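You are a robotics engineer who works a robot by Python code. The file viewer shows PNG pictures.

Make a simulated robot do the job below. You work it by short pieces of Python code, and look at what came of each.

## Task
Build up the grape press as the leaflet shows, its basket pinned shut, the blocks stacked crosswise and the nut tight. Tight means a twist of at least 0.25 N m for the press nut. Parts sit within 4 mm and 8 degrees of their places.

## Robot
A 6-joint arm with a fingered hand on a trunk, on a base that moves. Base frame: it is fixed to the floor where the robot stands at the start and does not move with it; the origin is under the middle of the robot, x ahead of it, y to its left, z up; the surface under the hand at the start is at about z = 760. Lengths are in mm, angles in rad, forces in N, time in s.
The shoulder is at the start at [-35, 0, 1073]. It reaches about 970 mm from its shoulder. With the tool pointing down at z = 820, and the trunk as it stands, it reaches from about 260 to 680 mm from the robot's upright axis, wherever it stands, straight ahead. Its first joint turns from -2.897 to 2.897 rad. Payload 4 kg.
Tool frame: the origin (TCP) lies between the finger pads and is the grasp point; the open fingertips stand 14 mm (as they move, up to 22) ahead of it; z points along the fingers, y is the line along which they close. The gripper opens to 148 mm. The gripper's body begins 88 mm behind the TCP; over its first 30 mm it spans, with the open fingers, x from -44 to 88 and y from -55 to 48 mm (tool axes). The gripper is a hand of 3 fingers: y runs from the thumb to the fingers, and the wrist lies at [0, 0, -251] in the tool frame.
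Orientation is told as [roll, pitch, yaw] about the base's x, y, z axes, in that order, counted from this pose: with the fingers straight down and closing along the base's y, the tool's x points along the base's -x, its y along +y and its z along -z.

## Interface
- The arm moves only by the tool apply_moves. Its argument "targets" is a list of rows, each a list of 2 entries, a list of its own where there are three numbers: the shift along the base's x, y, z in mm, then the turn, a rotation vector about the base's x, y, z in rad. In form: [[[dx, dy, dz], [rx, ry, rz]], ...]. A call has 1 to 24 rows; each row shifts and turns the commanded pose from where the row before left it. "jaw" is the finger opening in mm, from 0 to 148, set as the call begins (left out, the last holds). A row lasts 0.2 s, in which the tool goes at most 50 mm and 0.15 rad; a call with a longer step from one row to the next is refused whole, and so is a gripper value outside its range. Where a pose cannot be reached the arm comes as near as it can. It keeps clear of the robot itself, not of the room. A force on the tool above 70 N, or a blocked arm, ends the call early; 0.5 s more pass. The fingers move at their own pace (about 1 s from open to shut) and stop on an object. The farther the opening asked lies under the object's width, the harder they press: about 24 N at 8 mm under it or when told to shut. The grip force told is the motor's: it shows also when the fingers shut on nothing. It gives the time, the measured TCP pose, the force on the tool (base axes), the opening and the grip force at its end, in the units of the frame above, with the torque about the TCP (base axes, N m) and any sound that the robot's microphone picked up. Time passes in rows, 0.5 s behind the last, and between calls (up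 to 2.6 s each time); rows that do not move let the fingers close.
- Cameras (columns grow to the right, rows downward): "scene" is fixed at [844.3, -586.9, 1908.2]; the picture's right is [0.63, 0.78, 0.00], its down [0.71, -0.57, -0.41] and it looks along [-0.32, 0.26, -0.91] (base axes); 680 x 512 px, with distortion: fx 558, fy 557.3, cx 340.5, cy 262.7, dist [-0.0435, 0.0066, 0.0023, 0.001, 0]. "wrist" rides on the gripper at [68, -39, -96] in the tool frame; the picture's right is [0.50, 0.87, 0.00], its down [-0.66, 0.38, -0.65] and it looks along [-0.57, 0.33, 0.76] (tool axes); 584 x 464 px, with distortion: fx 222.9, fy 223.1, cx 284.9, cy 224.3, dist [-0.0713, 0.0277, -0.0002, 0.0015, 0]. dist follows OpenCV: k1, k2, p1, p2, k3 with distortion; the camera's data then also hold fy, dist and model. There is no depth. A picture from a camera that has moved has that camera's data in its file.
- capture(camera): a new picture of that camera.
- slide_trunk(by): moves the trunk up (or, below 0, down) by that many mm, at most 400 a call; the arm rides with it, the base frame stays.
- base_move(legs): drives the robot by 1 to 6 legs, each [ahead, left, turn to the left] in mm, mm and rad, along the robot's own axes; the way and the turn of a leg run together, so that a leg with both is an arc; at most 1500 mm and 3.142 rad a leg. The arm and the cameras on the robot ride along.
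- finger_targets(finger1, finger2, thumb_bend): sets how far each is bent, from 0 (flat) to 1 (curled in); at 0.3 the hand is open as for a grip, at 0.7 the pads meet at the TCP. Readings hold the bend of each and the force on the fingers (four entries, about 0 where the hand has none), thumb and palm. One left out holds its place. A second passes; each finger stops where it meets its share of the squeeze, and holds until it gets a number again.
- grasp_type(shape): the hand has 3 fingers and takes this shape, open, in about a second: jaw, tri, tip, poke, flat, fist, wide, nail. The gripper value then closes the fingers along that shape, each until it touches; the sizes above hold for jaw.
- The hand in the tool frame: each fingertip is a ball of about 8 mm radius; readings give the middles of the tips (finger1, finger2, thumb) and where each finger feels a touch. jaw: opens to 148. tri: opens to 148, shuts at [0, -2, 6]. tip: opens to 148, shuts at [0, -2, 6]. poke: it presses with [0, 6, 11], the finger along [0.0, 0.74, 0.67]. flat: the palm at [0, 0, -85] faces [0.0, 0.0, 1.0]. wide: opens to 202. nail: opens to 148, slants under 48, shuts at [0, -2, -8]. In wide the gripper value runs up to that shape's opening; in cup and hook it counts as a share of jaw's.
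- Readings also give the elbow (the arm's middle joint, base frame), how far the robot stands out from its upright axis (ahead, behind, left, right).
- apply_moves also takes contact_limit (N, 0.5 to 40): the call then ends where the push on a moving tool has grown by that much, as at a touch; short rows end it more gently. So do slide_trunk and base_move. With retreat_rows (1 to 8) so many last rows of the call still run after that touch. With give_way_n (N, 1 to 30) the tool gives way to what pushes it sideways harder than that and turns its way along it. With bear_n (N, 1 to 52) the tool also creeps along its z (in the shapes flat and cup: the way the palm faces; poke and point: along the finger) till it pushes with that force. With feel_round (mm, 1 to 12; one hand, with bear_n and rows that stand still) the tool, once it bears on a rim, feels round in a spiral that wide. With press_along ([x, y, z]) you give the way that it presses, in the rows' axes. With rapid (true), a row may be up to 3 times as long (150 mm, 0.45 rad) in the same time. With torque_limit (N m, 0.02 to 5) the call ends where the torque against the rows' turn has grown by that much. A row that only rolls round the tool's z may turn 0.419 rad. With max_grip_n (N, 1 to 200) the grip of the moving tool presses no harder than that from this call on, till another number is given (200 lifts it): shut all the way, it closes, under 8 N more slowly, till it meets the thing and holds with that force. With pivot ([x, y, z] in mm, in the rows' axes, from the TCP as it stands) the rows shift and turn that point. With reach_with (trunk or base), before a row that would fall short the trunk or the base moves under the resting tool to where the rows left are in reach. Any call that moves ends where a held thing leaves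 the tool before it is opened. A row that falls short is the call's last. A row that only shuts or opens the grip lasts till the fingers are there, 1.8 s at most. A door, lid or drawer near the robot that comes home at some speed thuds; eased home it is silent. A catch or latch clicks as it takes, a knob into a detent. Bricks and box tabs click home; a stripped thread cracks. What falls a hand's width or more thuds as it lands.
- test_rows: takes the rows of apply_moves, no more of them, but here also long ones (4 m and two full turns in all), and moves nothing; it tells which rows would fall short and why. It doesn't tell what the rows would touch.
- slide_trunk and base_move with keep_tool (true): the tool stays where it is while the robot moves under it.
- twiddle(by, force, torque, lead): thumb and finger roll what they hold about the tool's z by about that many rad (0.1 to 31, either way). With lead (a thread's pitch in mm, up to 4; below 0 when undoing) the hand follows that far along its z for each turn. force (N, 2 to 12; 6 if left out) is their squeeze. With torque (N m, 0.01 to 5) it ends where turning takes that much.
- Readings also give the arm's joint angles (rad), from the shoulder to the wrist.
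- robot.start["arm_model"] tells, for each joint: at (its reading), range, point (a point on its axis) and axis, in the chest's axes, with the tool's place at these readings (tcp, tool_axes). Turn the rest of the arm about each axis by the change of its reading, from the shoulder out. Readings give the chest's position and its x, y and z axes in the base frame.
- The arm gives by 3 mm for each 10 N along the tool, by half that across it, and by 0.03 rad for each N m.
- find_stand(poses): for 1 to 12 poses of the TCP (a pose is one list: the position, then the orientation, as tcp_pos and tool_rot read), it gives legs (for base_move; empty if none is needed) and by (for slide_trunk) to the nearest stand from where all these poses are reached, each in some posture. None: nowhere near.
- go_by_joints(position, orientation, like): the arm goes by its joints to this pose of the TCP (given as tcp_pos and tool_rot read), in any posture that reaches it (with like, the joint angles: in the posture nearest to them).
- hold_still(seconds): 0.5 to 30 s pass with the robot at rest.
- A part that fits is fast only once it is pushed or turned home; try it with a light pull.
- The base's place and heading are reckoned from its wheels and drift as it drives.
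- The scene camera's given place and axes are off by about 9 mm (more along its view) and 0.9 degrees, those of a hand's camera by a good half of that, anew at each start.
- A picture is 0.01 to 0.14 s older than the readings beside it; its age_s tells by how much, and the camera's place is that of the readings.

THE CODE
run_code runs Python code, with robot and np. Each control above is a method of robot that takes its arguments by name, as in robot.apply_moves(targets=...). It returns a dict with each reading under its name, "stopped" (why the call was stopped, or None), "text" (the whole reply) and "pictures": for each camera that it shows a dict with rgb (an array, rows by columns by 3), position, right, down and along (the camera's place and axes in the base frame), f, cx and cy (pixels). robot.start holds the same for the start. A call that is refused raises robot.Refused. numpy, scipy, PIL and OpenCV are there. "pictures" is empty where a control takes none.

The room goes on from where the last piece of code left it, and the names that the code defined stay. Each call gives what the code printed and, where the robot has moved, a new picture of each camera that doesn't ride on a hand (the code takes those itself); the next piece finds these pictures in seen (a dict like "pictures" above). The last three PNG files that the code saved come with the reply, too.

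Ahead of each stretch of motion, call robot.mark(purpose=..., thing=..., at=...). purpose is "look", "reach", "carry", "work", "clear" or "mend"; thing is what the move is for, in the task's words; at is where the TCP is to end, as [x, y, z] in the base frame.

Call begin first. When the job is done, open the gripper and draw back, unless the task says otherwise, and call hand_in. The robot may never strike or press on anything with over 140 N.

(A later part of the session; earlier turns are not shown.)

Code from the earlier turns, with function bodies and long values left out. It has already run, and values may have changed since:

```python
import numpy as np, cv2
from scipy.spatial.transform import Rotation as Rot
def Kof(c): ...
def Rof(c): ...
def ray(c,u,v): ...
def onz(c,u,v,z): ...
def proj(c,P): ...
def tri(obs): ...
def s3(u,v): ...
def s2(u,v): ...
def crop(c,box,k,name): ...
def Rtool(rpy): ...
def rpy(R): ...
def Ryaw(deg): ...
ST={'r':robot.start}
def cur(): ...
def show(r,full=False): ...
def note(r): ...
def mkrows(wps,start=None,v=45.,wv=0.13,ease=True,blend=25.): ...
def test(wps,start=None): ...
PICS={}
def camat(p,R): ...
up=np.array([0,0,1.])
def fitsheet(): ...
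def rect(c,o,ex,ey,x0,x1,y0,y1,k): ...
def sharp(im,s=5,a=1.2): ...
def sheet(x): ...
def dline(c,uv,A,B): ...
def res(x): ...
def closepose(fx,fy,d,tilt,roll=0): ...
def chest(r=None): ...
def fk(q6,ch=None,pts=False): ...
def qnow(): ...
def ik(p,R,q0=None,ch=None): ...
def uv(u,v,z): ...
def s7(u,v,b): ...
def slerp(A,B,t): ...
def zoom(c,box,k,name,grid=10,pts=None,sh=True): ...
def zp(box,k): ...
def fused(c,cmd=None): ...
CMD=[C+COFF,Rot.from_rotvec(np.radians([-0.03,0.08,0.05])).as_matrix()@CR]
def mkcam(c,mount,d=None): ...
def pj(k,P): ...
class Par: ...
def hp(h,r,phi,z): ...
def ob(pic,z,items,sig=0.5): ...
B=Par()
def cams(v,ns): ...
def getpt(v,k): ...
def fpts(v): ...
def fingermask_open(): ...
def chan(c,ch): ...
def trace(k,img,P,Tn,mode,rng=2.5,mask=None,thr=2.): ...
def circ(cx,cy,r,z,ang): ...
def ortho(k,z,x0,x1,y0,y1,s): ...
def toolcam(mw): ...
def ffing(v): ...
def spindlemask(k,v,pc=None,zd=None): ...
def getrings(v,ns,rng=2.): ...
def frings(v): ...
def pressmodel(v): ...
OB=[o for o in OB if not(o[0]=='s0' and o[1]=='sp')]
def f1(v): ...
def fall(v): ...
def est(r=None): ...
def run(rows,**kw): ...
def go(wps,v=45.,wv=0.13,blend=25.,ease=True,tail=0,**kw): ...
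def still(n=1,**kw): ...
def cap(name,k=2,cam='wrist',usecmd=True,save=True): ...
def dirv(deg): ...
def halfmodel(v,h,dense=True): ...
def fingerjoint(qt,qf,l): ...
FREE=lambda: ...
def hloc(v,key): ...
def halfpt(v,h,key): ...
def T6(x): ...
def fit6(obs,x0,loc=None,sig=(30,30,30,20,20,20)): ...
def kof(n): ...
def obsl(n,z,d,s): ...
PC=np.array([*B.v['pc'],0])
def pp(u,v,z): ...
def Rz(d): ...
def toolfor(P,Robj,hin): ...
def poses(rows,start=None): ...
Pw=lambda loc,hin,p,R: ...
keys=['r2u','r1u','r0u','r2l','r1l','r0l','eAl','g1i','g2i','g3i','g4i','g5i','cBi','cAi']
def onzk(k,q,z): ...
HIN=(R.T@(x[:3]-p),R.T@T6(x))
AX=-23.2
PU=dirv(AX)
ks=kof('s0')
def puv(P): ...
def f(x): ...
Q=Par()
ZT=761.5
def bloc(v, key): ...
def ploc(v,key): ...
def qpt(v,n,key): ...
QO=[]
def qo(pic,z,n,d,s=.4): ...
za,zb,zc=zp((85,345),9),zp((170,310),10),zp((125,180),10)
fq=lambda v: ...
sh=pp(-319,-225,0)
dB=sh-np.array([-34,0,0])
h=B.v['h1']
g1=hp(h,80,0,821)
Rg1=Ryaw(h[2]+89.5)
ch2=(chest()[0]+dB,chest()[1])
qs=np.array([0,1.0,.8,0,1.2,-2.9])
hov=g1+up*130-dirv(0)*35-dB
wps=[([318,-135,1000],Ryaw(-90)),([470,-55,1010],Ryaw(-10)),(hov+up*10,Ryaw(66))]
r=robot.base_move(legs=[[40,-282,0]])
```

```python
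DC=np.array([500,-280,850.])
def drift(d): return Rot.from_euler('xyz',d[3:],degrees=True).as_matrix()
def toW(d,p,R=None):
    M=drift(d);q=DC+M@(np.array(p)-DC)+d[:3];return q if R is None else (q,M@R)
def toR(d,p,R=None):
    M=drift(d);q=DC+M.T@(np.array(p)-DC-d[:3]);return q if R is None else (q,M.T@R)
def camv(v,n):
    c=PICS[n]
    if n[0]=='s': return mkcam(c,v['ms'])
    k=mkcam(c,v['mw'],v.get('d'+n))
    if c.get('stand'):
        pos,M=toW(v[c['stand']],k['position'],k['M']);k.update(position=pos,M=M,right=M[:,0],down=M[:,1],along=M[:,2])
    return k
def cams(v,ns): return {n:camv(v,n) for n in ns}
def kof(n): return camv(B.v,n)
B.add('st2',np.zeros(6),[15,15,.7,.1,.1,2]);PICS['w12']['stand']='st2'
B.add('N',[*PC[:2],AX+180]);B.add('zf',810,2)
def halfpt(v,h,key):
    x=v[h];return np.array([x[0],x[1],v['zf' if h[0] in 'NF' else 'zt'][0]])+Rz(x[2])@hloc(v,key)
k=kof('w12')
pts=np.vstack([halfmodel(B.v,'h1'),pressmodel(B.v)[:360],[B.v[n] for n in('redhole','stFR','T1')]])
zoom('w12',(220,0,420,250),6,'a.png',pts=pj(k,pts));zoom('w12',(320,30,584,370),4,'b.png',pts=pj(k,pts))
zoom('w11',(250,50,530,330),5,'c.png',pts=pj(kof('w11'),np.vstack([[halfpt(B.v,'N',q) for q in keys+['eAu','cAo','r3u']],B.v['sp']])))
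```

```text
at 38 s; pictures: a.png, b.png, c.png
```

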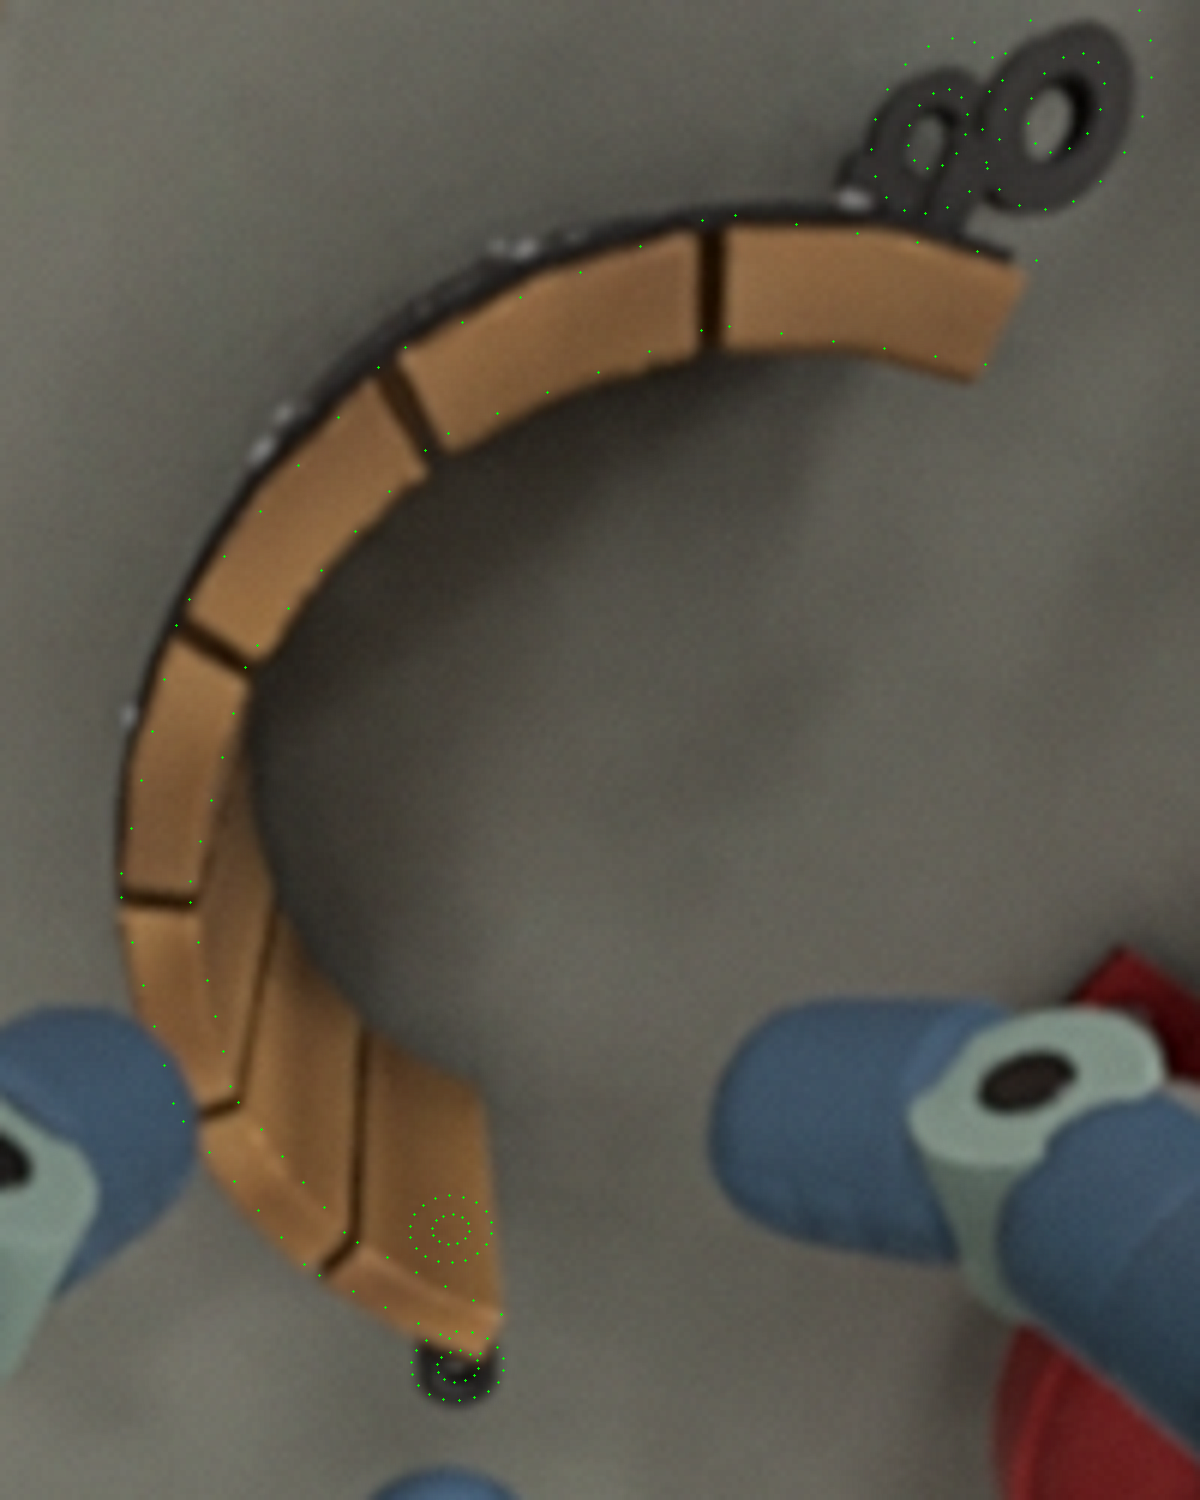

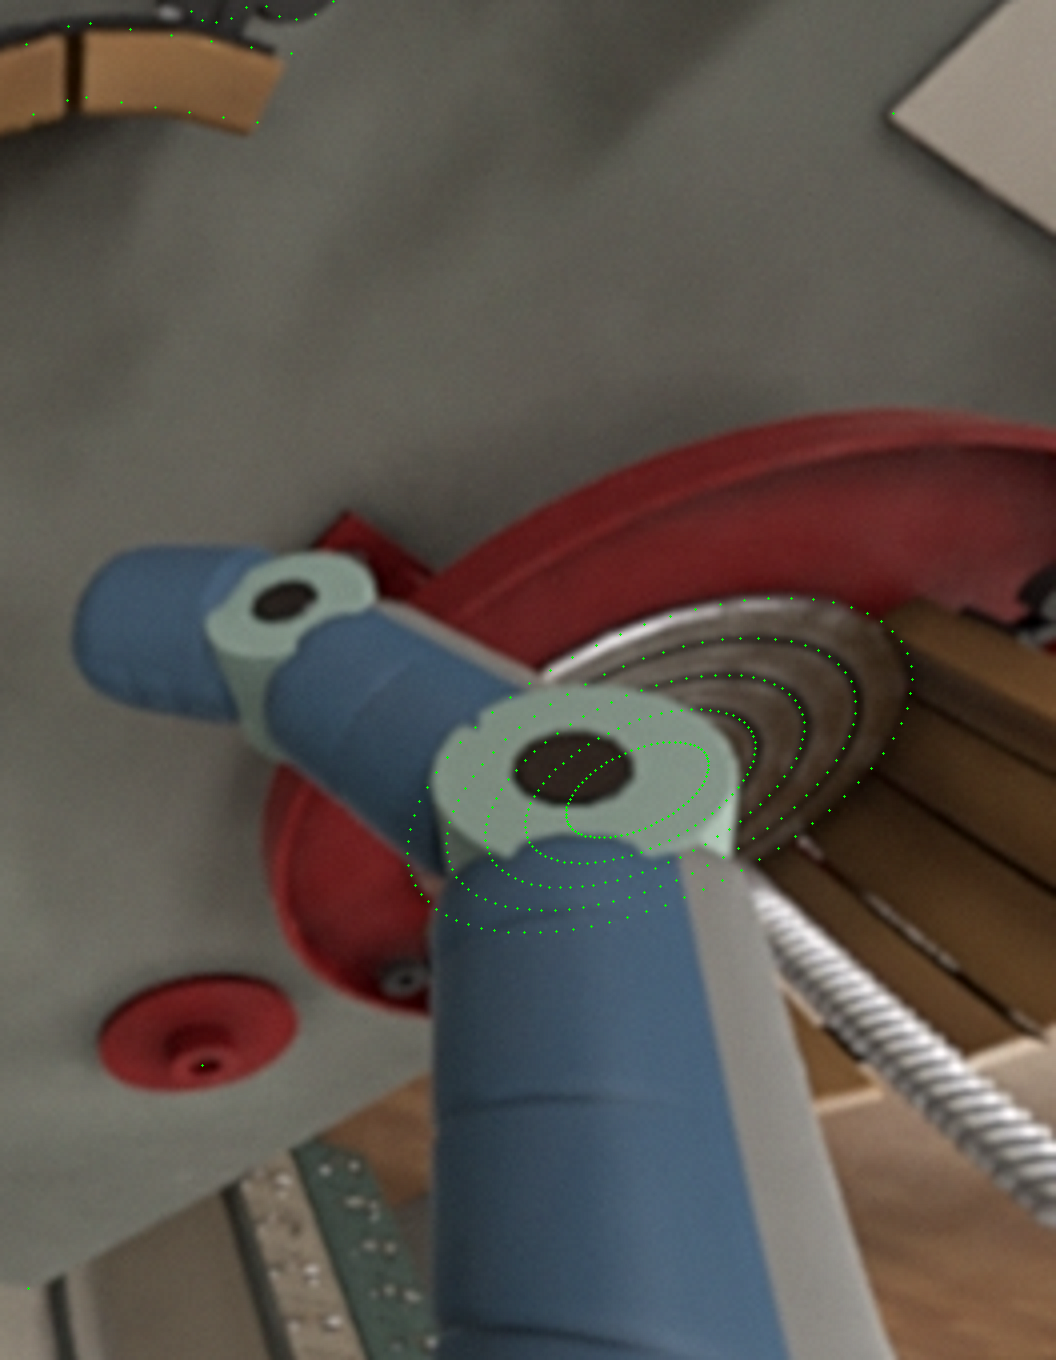

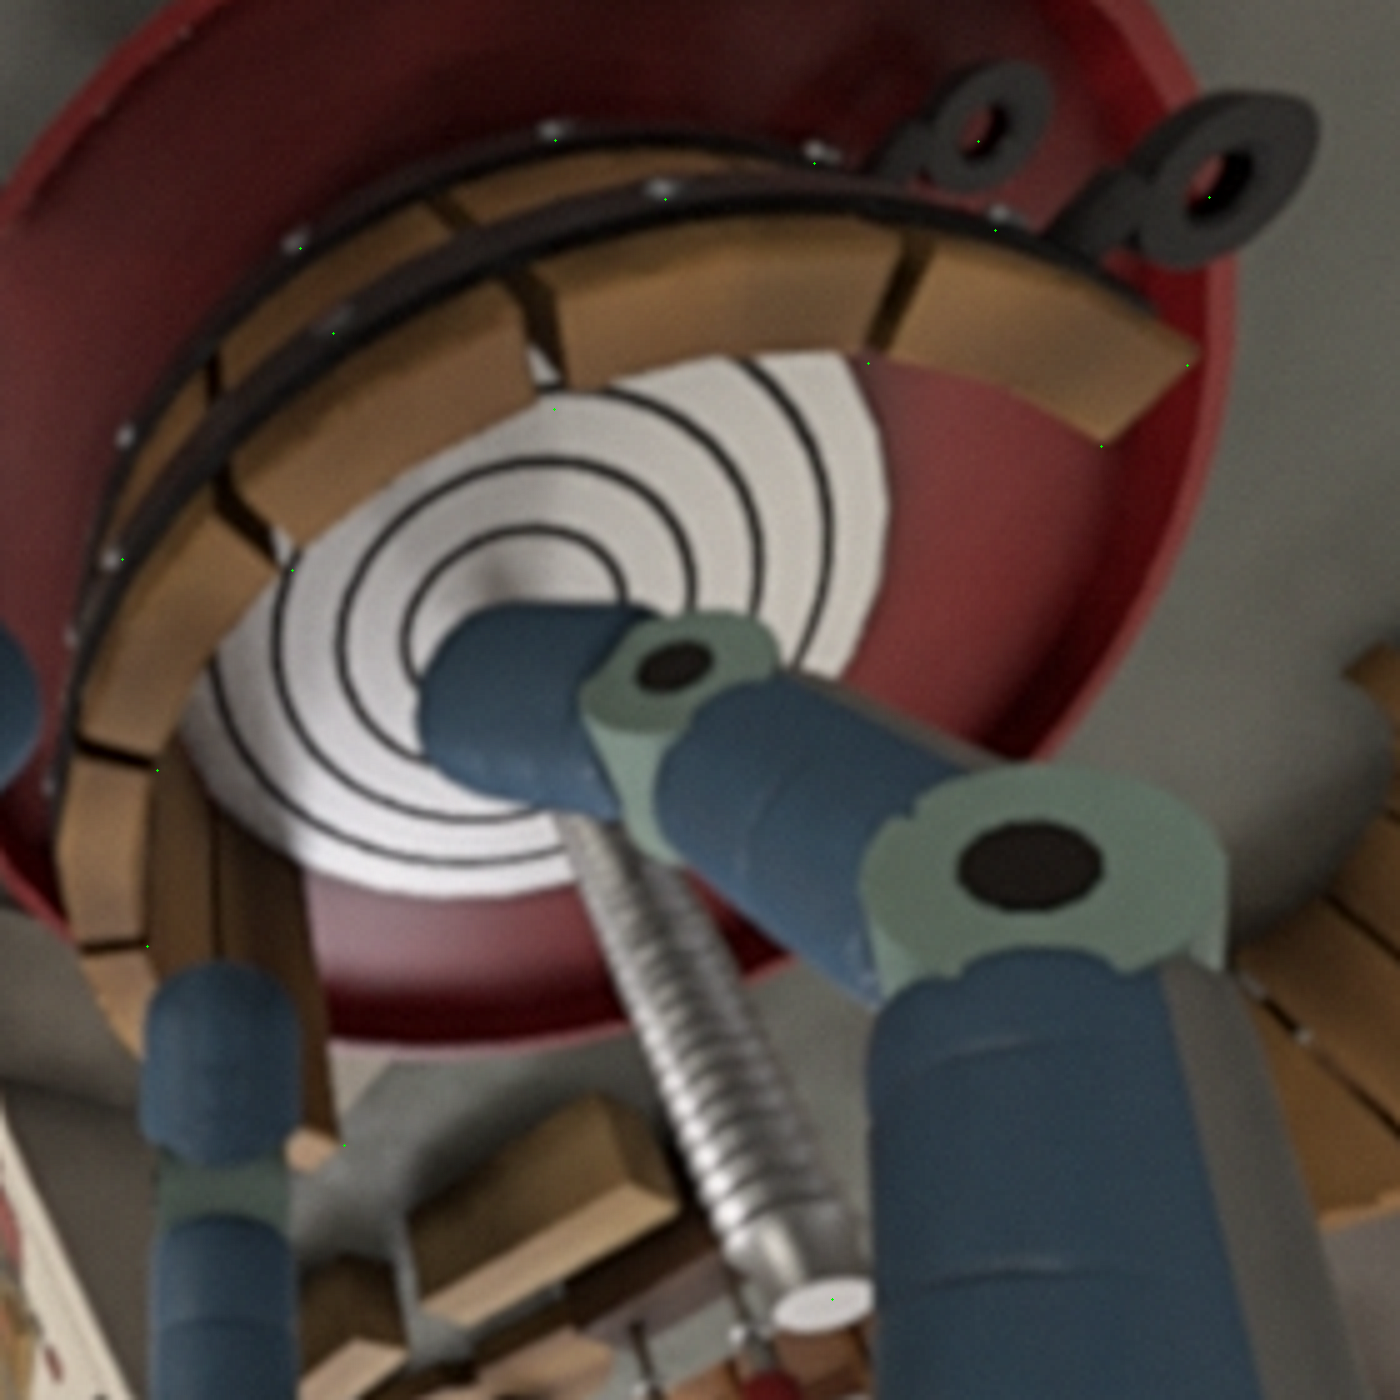

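```python
def polymask(z,*polys):
    m=np.ones((464,584),np.uint8)
    for poly in polys: cv2.fillPoly(m,[np.round([z(*q) for q in poly]).astype(np.int32)],0)
    return m
zA=zp((220,0),6);zB=zp((320,30),4);zC=zp((250,50),5)
ob('w12',zA,{'h1.'+k:q for k,q in dict(g1i=(711,351),g1o=(713,228),g2i=(440,466),g2o=(385,364),g3i=(256,674),g3o=(178,624),g4i=(196,905),g4o=(122,897),g5i=(240,1104),g6i=(353,1247),g6o=(324,1272),cAi=(975,384),cAo=(1029,272),cBi=(503,1316),eAu=(1059,117),eAl=(927,141),eBu=(457,1368)).items()},0.5)
ob('w12',zB,{'stFR':(888,117),'redhole':(204,1065),'N.eAl':(405,980)},0.6)
ob('w11',zC,{'N.'+k:q for k,q in dict(g1i=(878,348),g2i=(551,395),g3i=(285,559),g4i=(153,762),g5i=(146,944),cAi=(1108,444),cAo=(1202,355),cBi=(340,1141),eAu=(1218,183),eAl=(986,129),r2u=(333,323),r1u=(662,188),r0u=(1002,215),r2l=(294,240),r1l=(555,128),r0l=(820,151)).items()},0.6)
ob('w11',zC,{'sp':(824,1304)},0.8)
ob('s11',zp((275,160),8),{'N.'+k:q for k,q in dict(eAu=(919,291),eAl=(905,385),eBu=(141,476),eBl=(156,565),g6m=(219,297),g5m=(277,185),g3m=(520,78),g1m=(775,162)).items()},0.35)
PICS['w11']['mask']=polymask(zC,[(560,420),(850,370),(870,500),(830,660),(790,620),(640,585),(480,590),(405,680),(420,790),(540,830),(550,885),(330,870),(215,720),(300,590)])
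PICS['w12']['mask']=polymask(zB,[(600,660),(800,610),(900,660),(870,780),(760,850),(755,740),(680,680)])
for n in('w11','w12'): B.add('d'+n,np.zeros(6),[.4,.4,.4,.06,.06,.06])
RN=['w0','w3','w4','w6','s0','w11','w12']
B.solve(fall,FREE())
RG=getrings(B.v,RN,2.);B.solve(fall,FREE())
B.show(['mw','ms','st2','dw11','dw12','zt','zf','hg','ze','riv','h1','N','sp','zd','redhole','pin1','pin2'])
print([(n,j,len(a),round(float(np.sqrt(np.mean(r**2))*.6),2)) for (n,j,a,q,nn),r in zip(RG,frings(B.v)) if n in('w11','w12')])
for o__,r in zip(OB,fpts(B.v)):
    if np.abs(r).max()>2 and o__[0] in('w11','w12','s11'): print(o__[:2],r*o__[3])
PC=np.array([*B.v['pc'],0]);print('N',puv(np.r_[B.v['N'][:2],0]),B.v['N'][2]-180)
```

```text
mw [-5.56, -3.52, 5.13, 0.1, -0.23, 0.1] ± [0.19, 1.3, 1.46, 0.06, 0.06, 0.06]
ms [-1.84, -1.79, -6.2, 0.32, 0.56, 0.72] ± [2.39, 2.95, 2.39, 0.13, 0.11, 0.08]
st2 [-0.2, -1.06, 0.24, 0.01, -0.04, -0.34] ± [0.75, 0.97, 0.44, 0.08, 0.08, 0.1]
dw11 [0.79, -0.3, -0.14, -0.01, -0.04, 0.01] ± [0.31, 0.33, 0.28, 0.05, 0.05, 0.06]
dw12 [-0.0, -0.0, 0.08, 0.0, -0.01, -0.0] ± [0.4, 0.4, 0.36, 0.06, 0.05, 0.06]
zt [760.53] ± [1.66]
zf [810.17] ± [1.63]
hg [80.55, 91.75, 89.23, 108.06, 88.73] ± [0.16, 0.19, 1.82, 0.19, 0.12]
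ze [16.92, 67.31, 24.28, 74.52] ± [1.84, 1.83, 1.9, 1.85]
riv [94.75, 18.67, 69.29] ± [0.19, 1.86, 1.83]
h1 [631.89, -293.83, -12.43] ± [0.52, 0.58, 0.12]
N [387.38, -199.99, 156.54] ± [0.37, 0.41, 0.13]
sp [386.55, -201.09, 969.9] ± [0.35, 0.39, 1.94]
zd [815.97] ± [1.91]
redhole [451.97, 41.14, 783.61] ± [0.55, 0.53, 2.03]
pin1 [534.59, -508.94, 872.21] ± [0.97, 0.97, 2.23]
pin2 [553.36, -461.82, 873.13] ± [0.94, 0.94, 2.22]
[('w11', 0, 36, 0.1), ('w11', 1, 39, 0.08), ('w11', 2, 33, 0.07), ('w11', 3, 29, 0.08), ('w12', 1, 12, 0.04), ('w12', 2, 23, 0.07), ('w12', 3, 29, 0.06)]
('w12', 'h1.g2i') [-0.8 -1.1]
('w12', 'h1.g2o') [0.5 1.4]
('w12', 'h1.g6o') [-1.6  0.9]
('w11', 'N.g1i') [-1.3  0.8]
N [0.4 1.3 0. ] -23.462543594452654
at 38 s; pictures: none, as the robot has not moved
```

```python
STAND=['st2']
def W2R(p,R=None): return toR(B.v[STAND[0]],p,R)
def R2W(p,R=None): return toW(B.v[STAND[0]],p,R)
def gow(wps,**kw): return go([W2R(p,R) for p,R in wps],**kw)
def testw(wps): return test([W2R(p,R) for p,R in wps],start=tuple(CMD))
_cap0=cap
def cap(name,k=2,cam='wrist',**kw):
    c=_cap0(name,k,cam,**kw)
    if cam=='wrist': c['stand']=STAND[0]
    return c
def sync(n): CMD[0],CMD[1]=PICS[n]['fz'][0].copy(),PICS[n]['fz'][1].copy()
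sync('w12')
h=B.v['h1'];inw=-dirv(h[2]);Rg1=Ryaw(h[2]+89.5);g1=hp(h,78.8,0,821.5)
wps=[(g1+inw*6+up*70,Rg1),(g1+inw*4.5+up*12,Rg1),(g1,Rg1)]
print(ik(*W2R(g1,Rg1))[0].round(2).tolist());testw(wps)
gow(wps,v=25,blend=8)
print('tcp W',R2W(est()[0]),'target',g1)
```

```text
[0.05, 1.08, 0.67, 0.01, 1.22, -2.97]
every row is in reach
fingertips at the last pose, as now bent (base frame): [[687.0, -335.0, 815.0], [700.0, -277.0, 815.0], [743.0, -317.0, 815.0]]
t 40.3 stop None pos [708.9, -310.1, 820.9] rpy° [ 0.3  0.1 77.1] F [0.2, -0.6, -0.5] M [-0.01, 0.0, 0.06] gap 51.3 ff 0.1
   q [0.054, 1.082, 0.0, 0.667, 0.009, 1.229, -2.96] tips [[29.8, 17.0, 6.3], [-28.4, 17.0, 6.0], [0.4, -33.7, 5.4]] fF [0.1, 0.0, 0.0, 0.0, 0.0, 0.0] base [42.6, -281.8, 0.009]
    ["joints allow a turn about the tool's z of: [5.934, 0.0]"]
   est [ 708.2 -309.9  821. ] est-cmd [-1.  -1.4 -0.1] [-0.03, 0.27, -0.36]
tcp W [ 707.8 -312.2  821.4] target [ 708.8 -310.8  821.5]
at 40 s; pictures: scene
```

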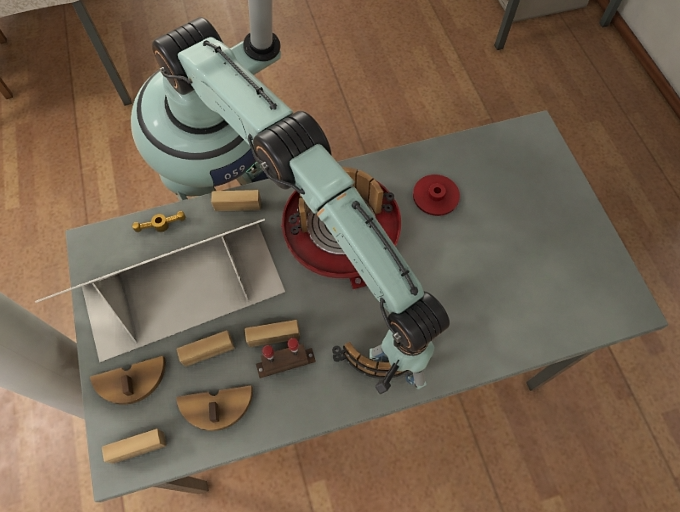

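```python
r=still(1,jaw=0)
assert 9<r['finger_gap']<16
robot.mark(purpose='carry',thing='far basket half',at=toolfor(pp(0,0,810),Rz(AX),HIN)[0].round().tolist())
p0=R2W(CMD[0])
wps=[(p0+up*60-PU*6,Rg1),toolfor(pp(170,12,850),Rz(-18),HIN),toolfor(pp(60,1,848),Rz(-23.5),HIN),toolfor(pp(32,1.3,836),Rz(-23.5),HIN)]
testw(wps)
gow(wps,v=26,blend=22,tail=1)
cap('w13',save=False);cap('s13',3,'scene',save=False);zoom('s13',(270,150,440,320),6,'b.png')
k=kof('w13');p,R=R2W(*PICS['w13']['fz'])
zoom('w13',(230,50,584,380),4,'a.png',pts=pj(k,np.vstack([Pw([hloc(B.v,q) for q in keys],HIN,p,R),[halfpt(B.v,'N',q) for q in ('eBl','eBu','cBi','cBo','g6i','g5i')]])))
```

```text
t 42.4 stop None pos [709.2, -308.9, 822.5] rpy° [ 0.3  0.2 77.6] F [-1.4, 0.5, 1.1] M [0.0, 0.02, 0.04] gap 10.9 ff 1.2
   q [0.054, 1.082, 0.0, 0.667, 0.01, 1.229, -2.969] tips [[8.6, 5.8, 5.2], [-6.3, 5.0, 7.2], [0.4, -21.1, 7.1]] fF [0.9, 2.0, 0.0, 0.0, 0.8, 0.1] base [42.5, -281.8, 0.009]
    ['mean force: [0.15, 0.1, 0.07]', 'touch: [[6.4, 1.8, 6.5], [-3.9, -0.1, 6.5], [-0.2, -13.9, 7.4]]', "joints allow a turn about the tool's z of: [5.934, 0.0]"]
   est [ 708.3 -309.1  821.9] est-cmd [-0.9 -0.6  0.8] [-0.03, 0.27, 0.15]
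every row is in reach
fingertips at the last pose, as now bent (base frame): [[481.0, -250.0, 891.0], [487.0, -237.0, 890.0], [509.0, -253.0, 886.0]]
t 45.6 stop None pos [488.0, -245.1, 895.5] rpy° [ 7.   0.3 66.7] F [0.4, 0.0, -3.2] M [-0.02, -0.09, 0.03] gap 10.1 ff 23.5
   q [-0.037, 0.424, 0.0, 1.763, 0.056, 0.899, -2.724] tips [[6.1, 3.6, 5.1], [-3.1, 4.1, 5.5], [-0.2, -19.0, 5.5]] fF [0.7, 0.9, 0.0, 0.0, 23.2, 0.1] base [42.6, -281.8, 0.009]
    ['touch: [[31.7, 9.6, -25.5], [-29.0, 9.0, -25.6], [0.1, -12.5, 6.0]]', "joints allow a turn about the tool's z of: [5.585, -0.175]"]
   est [ 487.5 -245.   895.2] est-cmd [-2.3 -1.1 -1. ] [0.06, 0.04, 0.21]
w13 fused [ 487.9 -244.5  895.5] [7.1, 0.32, 66.74] -cmd [-1.9 -0.6 -0.7]
at 46 s; pictures: scene, b.png, a.png
```

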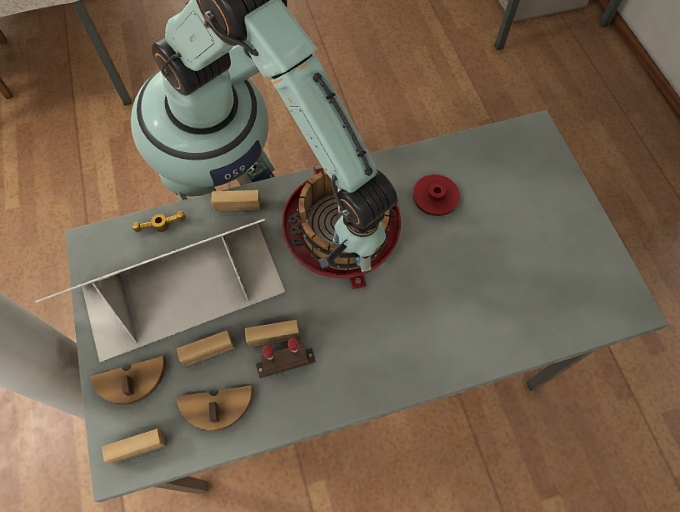

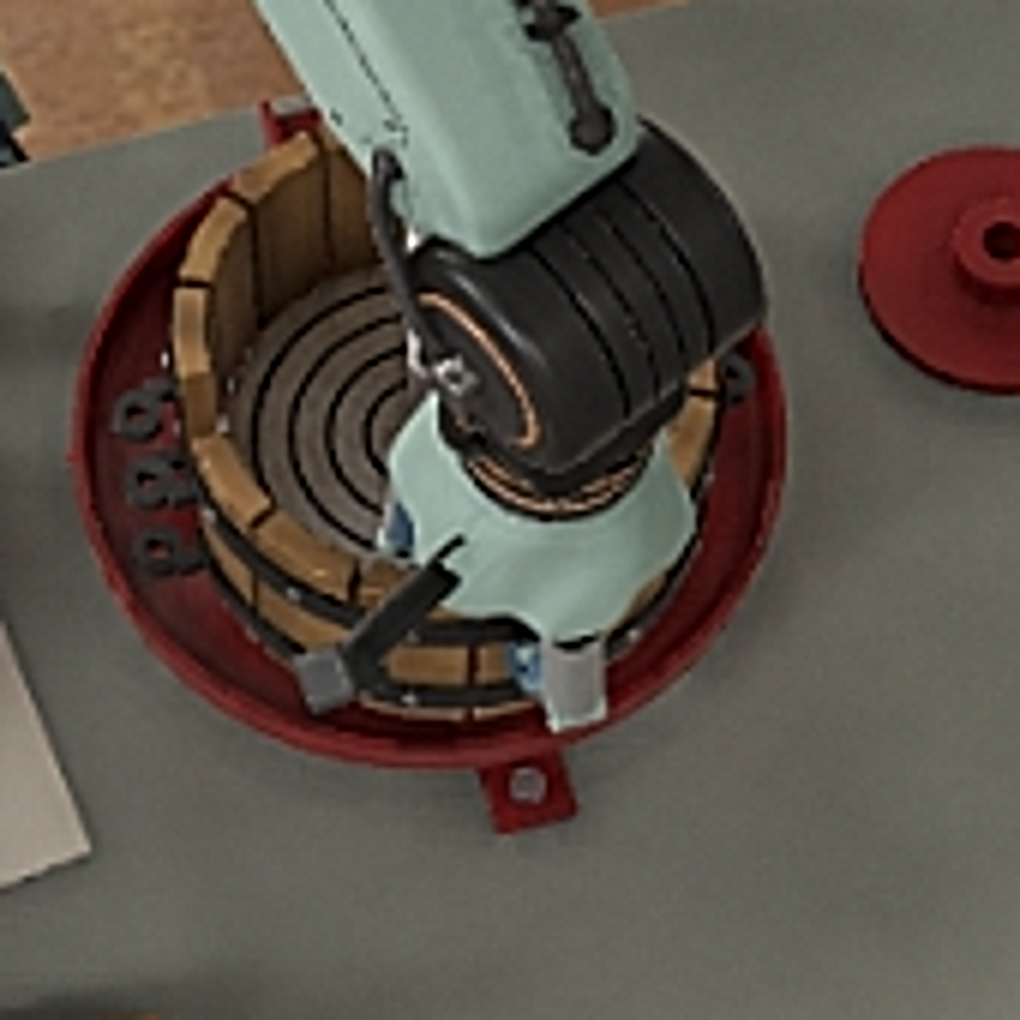

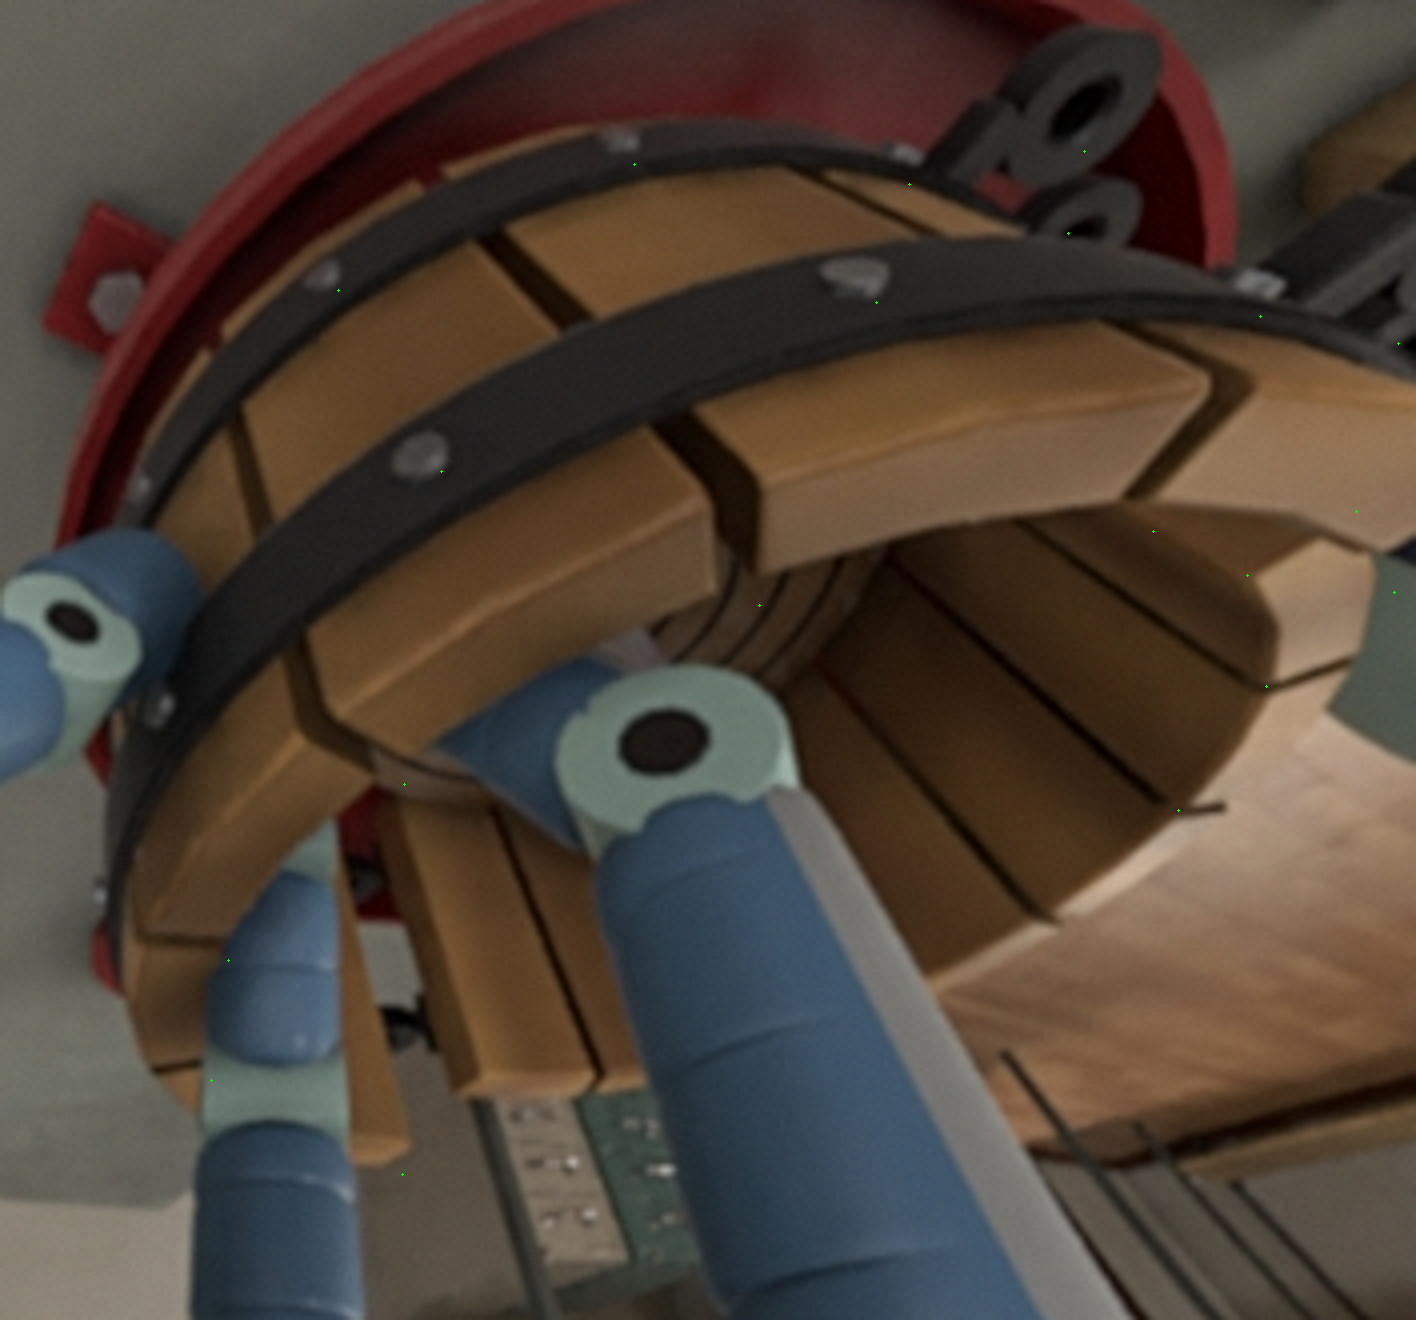

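```python
zD=zp((230,50),4)
o13=obsl('w13',zD,dict(r2u=(420,455),r1u=(855,276),r0u=(1258,284),r2l=(322,275),r1l=(620,142),r0l=(905,155),eAl=(1087,108),g1i=(1136,498),g2i=(737,582),g3i=(388,762),cBi=(410,1147)),0.9)
o13s=obsl('s13',zp((270,150),6),dict(eAu=(152,479),eAl=(155,553),g1m=(262,514),g2m=(354,583),g6m=(703,394)),0.45)
x=fit6(o13,[*pp(32,0,834),0,0,-23]);x=fit6(o13+o13s,x)
p,R=R2W(*PICS['w13']['fz']);HIN2=(R.T@(x[:3]-p),R.T@T6(x));print(HIN2[0],puv(x[:3]))
print([ (key,(pj(k,x[:3]+T6(x)@hloc(B.v,key))[0]-q).round(1).tolist()) for k,key,q,s in o13+o13s])
print('ends z',[(x[:3]+T6(x)@np.array(q))[2].round(1) for q in([2,-86,0],[2,86,0],[86,0,0])])
```

```text
fit [413.86, -216.74, 832.58, -0.85, -0.09, -21.65] rms 0.66 sd [0.5, 0.26, 0.41, 0.17, 0.25, 0.19]
fit [414.01, -216.81, 832.57, -0.83, -0.16, -21.66] rms 1.07 sd [0.47, 0.26, 0.41, 0.17, 0.24, 0.17]
[ 3.  70.8 72.5] [ 31.5  -3.6 832.6]
[('r2u', [0.1, -0.2]), ('r1u', [-0.0, -0.2]), ('r0u', [-1.0, -1.4]), ('r2l', [1.0, -0.2]), ('r1l', [0.4, -0.8]), ('r0l', [-0.1, -1.1]), ('eAl', [0.1, 0.4]), ('g1i', [-0.0, 0.6]), ('g2i', [-0.1, 0.1]), ('g3i', [0.2, 0.7]), ('cBi', [-0.2, 0.9]), ('eAu', [-0.5, -0.1]), ('eAl', [0.3, -1.2]), ('g1m', [0.3, 0.5]), ('g2m', [1.0, -1.4]), ('g6m', [-0.2, 0.1])]
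ends z [np.float64(833.8), np.float64(831.3), np.float64(832.8)]
at 46 s; pictures: none, as the robot has not moved
```

```python
sync('w13')
NC=np.r_[B.v['N'][:2],0];NA=B.v['N'][2]-180;NU=dirv(NA);NV=dirv(NA+90)
def fpose(u,z,v=0,da=0,hin=None): return toolfor(NC+NU*u+NV*v+up*z,Rz(NA+da),hin or HIN2)
gow([fpose(26.5,826),fpose(26,816)],v=8,blend=4,tail=2)
r=gow([fpose(26,804)],v=1.2,ease=False,blend=0,contact_limit=3)
cap('w14',save=False);cap('s14',3,'scene',save=False)
k=kof('w14');p,R=R2W(*PICS['w14']['fz']);print(puv(p+R@HIN2[0]))
zoom('s14',(270,150,440,320),6,'b.png')
zoom('w14',(230,50,584,380),4,'a.png',pts=pj(k,np.vstack([Pw([hloc(B.v,q) for q in keys],HIN2,p,R),[halfpt(B.v,'N',q) for q in ('eBl','eBu','cBi','cBo','g6i','g5i','g4i','cAi','cAo','g1i','eAu')]])))
```

```text
t 46.9 stop None pos [485.5, -242.1, 879.6] rpy° [ 7.3 -0.4 64.6] F [1.6, 0.0, -4.1] M [-0.05, -0.1, 0.01] gap 10.1 ff 24.1
   q [-0.037, 0.447, 0.0, 1.782, 0.079, 0.853, -2.705] tips [[6.1, 3.6, 5.1], [-3.1, 4.1, 5.5], [-0.2, -19.0, 5.5]] fF [0.5, 0.6, 0.1, 0.1, 23.6, 0.0] base [42.6, -281.8, 0.009]
    ['mean force: [-0.16, 0.4, -4.02]', 'touch: [[32.5, 9.3, -25.9], [-28.4, 9.0, -24.6], [0.3, -13.2, 5.8]]', "joints allow a turn about the tool's z of: [5.585, -0.175]"]
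   est [ 485.3 -241.6  879. ] est-cmd [ 1.4 -0.3  0.2] [-0.11, 0.02, -0.37]
t 48.8 stop stopped in row 7: the force on the tool changed by as much as was asked; the commanded pose now lies on the row's line, as far along as the tool got pos [486.3, -241.5, 872.6] rpy° [ 7.3 -0.4 64.6] F [-1.4, -0.4, -2.1] M [-0.02, -0.08, -0.03] gap 10.1 ff 24.5
   q [-0.035, 0.457, 0.0, 1.784, 0.08, 0.843, -2.709] tips [[6.1, 3.6, 5.1], [-3.1, 4.1, 5.5], [-0.2, -19.0, 5.5]] fF [0.3, 0.4, 0.0, 0.1, 23.8, 0.0] base [42.6, -281.8, 0.009]
    ['touch: [-, [-28.9, 9.4, -25.2], [0.6, -13.2, 5.3]]', "joints allow a turn about the tool's z of: [5.585, -0.175]", "stopped in row 7: the force on the tool changed by as much as was asked; the commanded pose now lies on the row's line, as far along as the tool got"]
   est [ 485.6 -241.7  872.6] est-cmd [0. 0. 0.] [0.0, 0.0, 0.0]
w14 fused [ 486.2 -241.6  872.9] [7.32, -0.36, 64.59] -cmd [0.9 0.2 0.4]
[ 28.6   2.2 810.2]
at 49 s; pictures: scene, b.png, a.png
```

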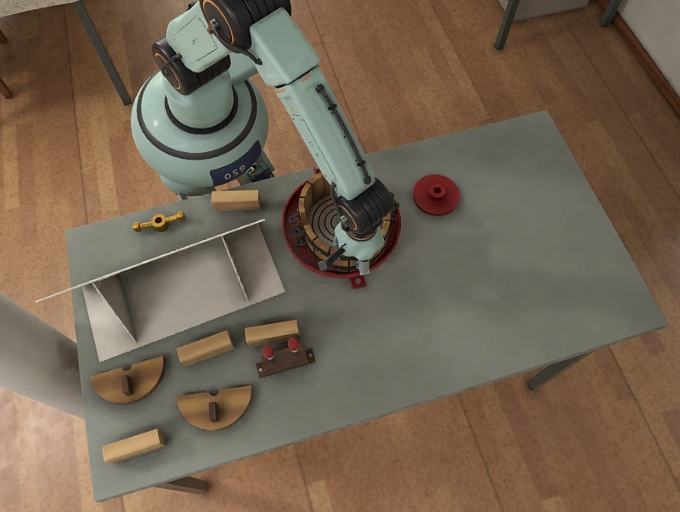

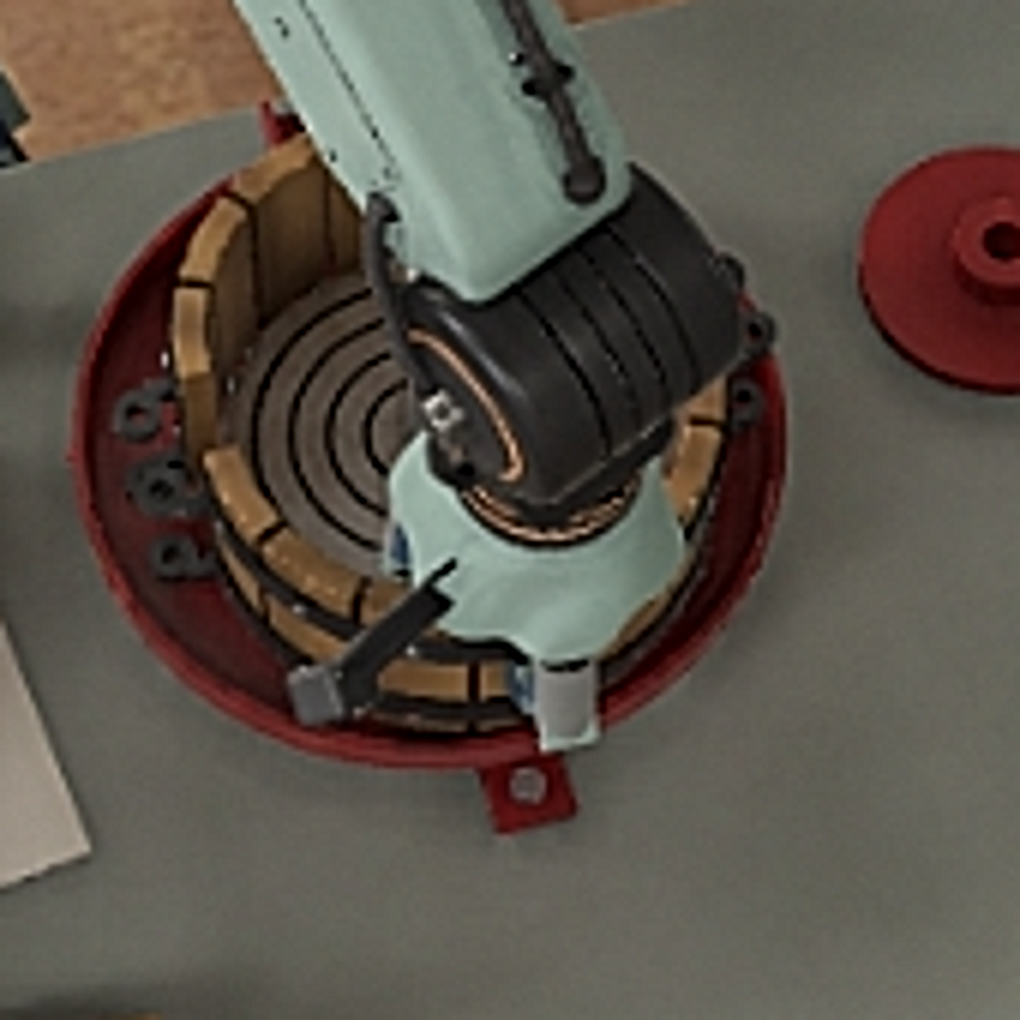

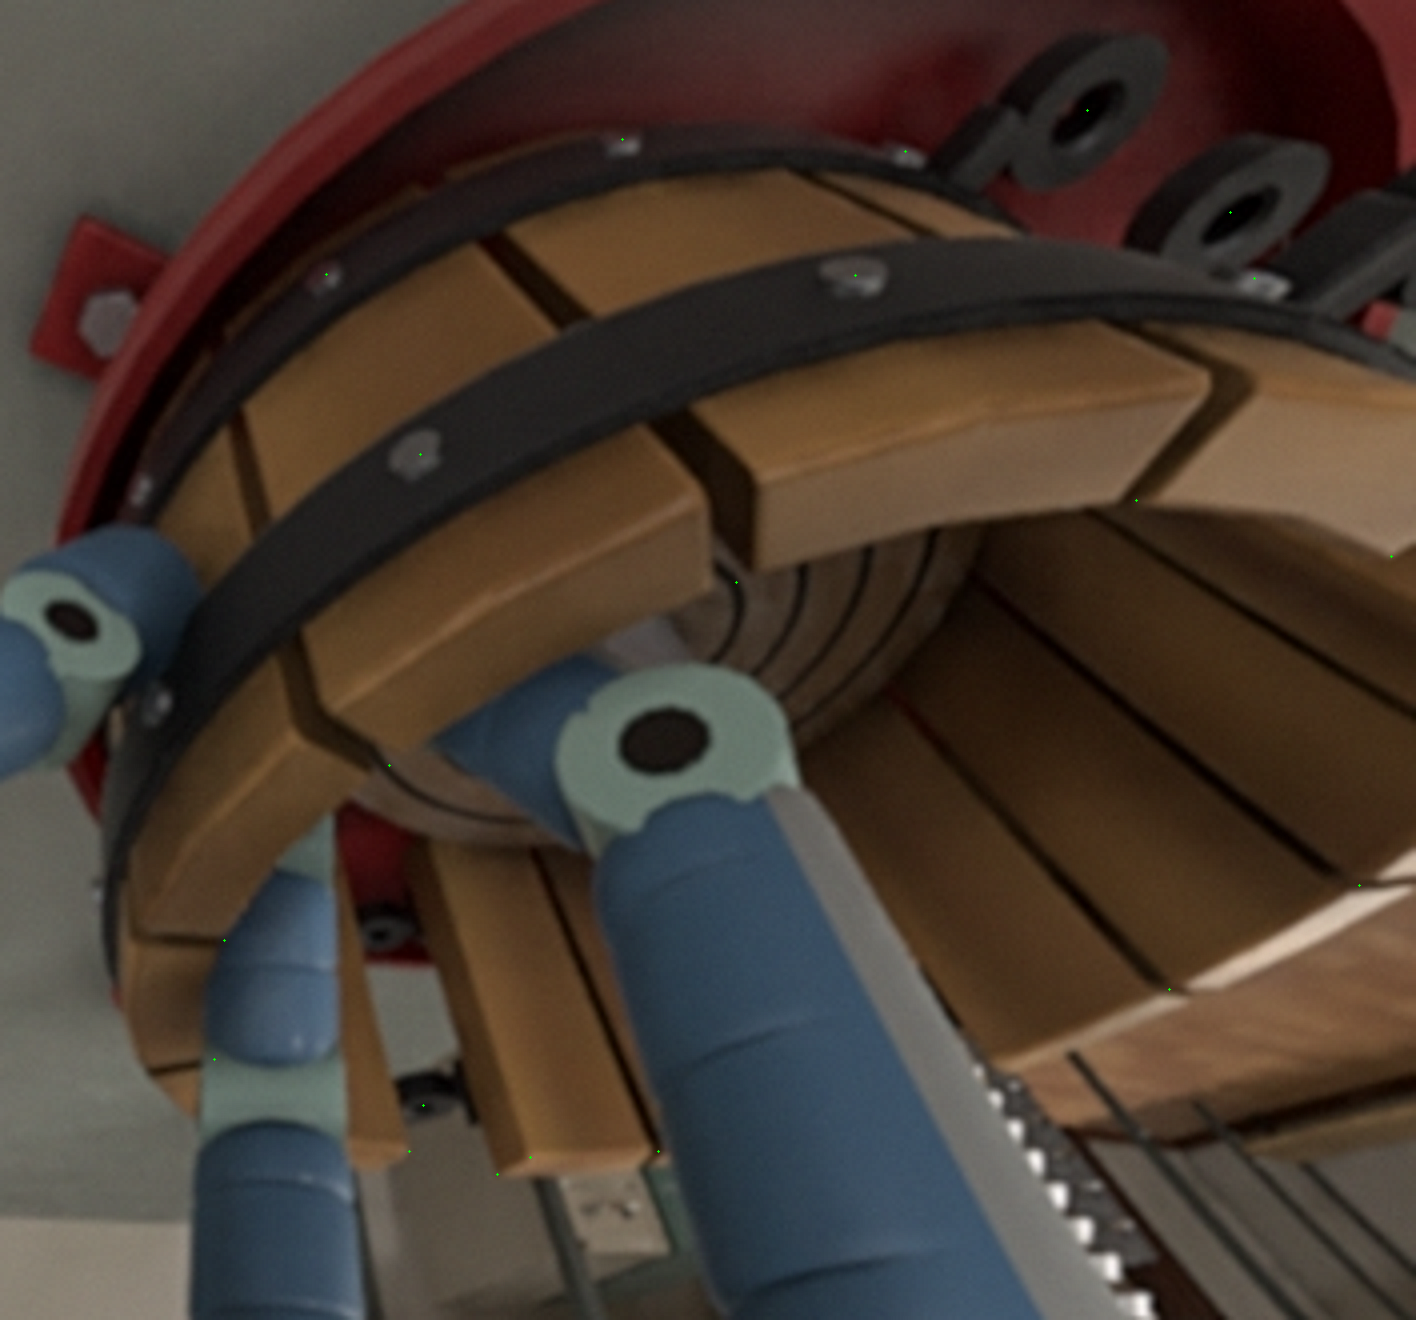

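```python
sync('w14')
robot.mark(purpose='carry',thing='far basket half',at=fpose(0,810)[0].round().tolist())
gow([fpose(24,809.2),fpose(15.5,809.2)],v=3,blend=2,ease=False,tail=2)
def chk(nw,ns,hin):
    cap(nw,save=False);cap(ns,3,'scene',save=False)
    k=kof(nw);p,R=R2W(*PICS[nw]['fz']);print(puv(p+R@hin[0]))
    zoom(ns,(275,160,410,295),7,'b.png',pts=pj(kof(ns),np.array([halfpt(B.v,'N',q) for q in ('eBl','eBu','eAl','eAu','g6m','g5m')])))
    zoom(nw,(230,50,584,380),4,'a.png',pts=pj(k,np.vstack([Pw([hloc(B.v,q) for q in keys],hin,p,R),[halfpt(B.v,'N',q) for q in ('eBl','eBu','cBi','cBo','g6i','g5i','g4i','cAi','cAo','g1i','eAu','eAl')]])))
chk('w15','s15',HIN2)
```

```text
t 50.3 stop None pos [475.8, -237.1, 873.1] rpy° [ 7.  -0.4 65. ] F [0.4, 0.1, -0.7] M [-0.02, -0.07, -0.02] gap 10.1 ff 24.0
   q [-0.047, 0.435, 0.0, 1.827, 0.079, 0.819, -2.705] tips [[6.1, 3.6, 5.1], [-3.1, 4.1, 5.5], [-0.2, -19.0, 5.5]] fF [0.3, 0.3, 0.0, 0.1, 24.6, 0.1] base [42.6, -281.8, 0.009]
    ['mean force: [1.26, -0.08, -0.15]', 'touch: [-, -, [-0.1, -14.7, 6.7]]', "joints allow a turn about the tool's z of: [5.585, -0.175]"]
   est [ 474.9 -237.   872.9] est-cmd [0.6 0.1 1. ] [-0.16, -0.11, 0.06]
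w15 fused [ 475.3 -236.9  872.4] [7.12, -0.36, 65.02] -cmd [1.4 0.4 0.7]
[ 16.8   1.6 809.5]
at 50 s; pictures: scene, b.png, a.png
```

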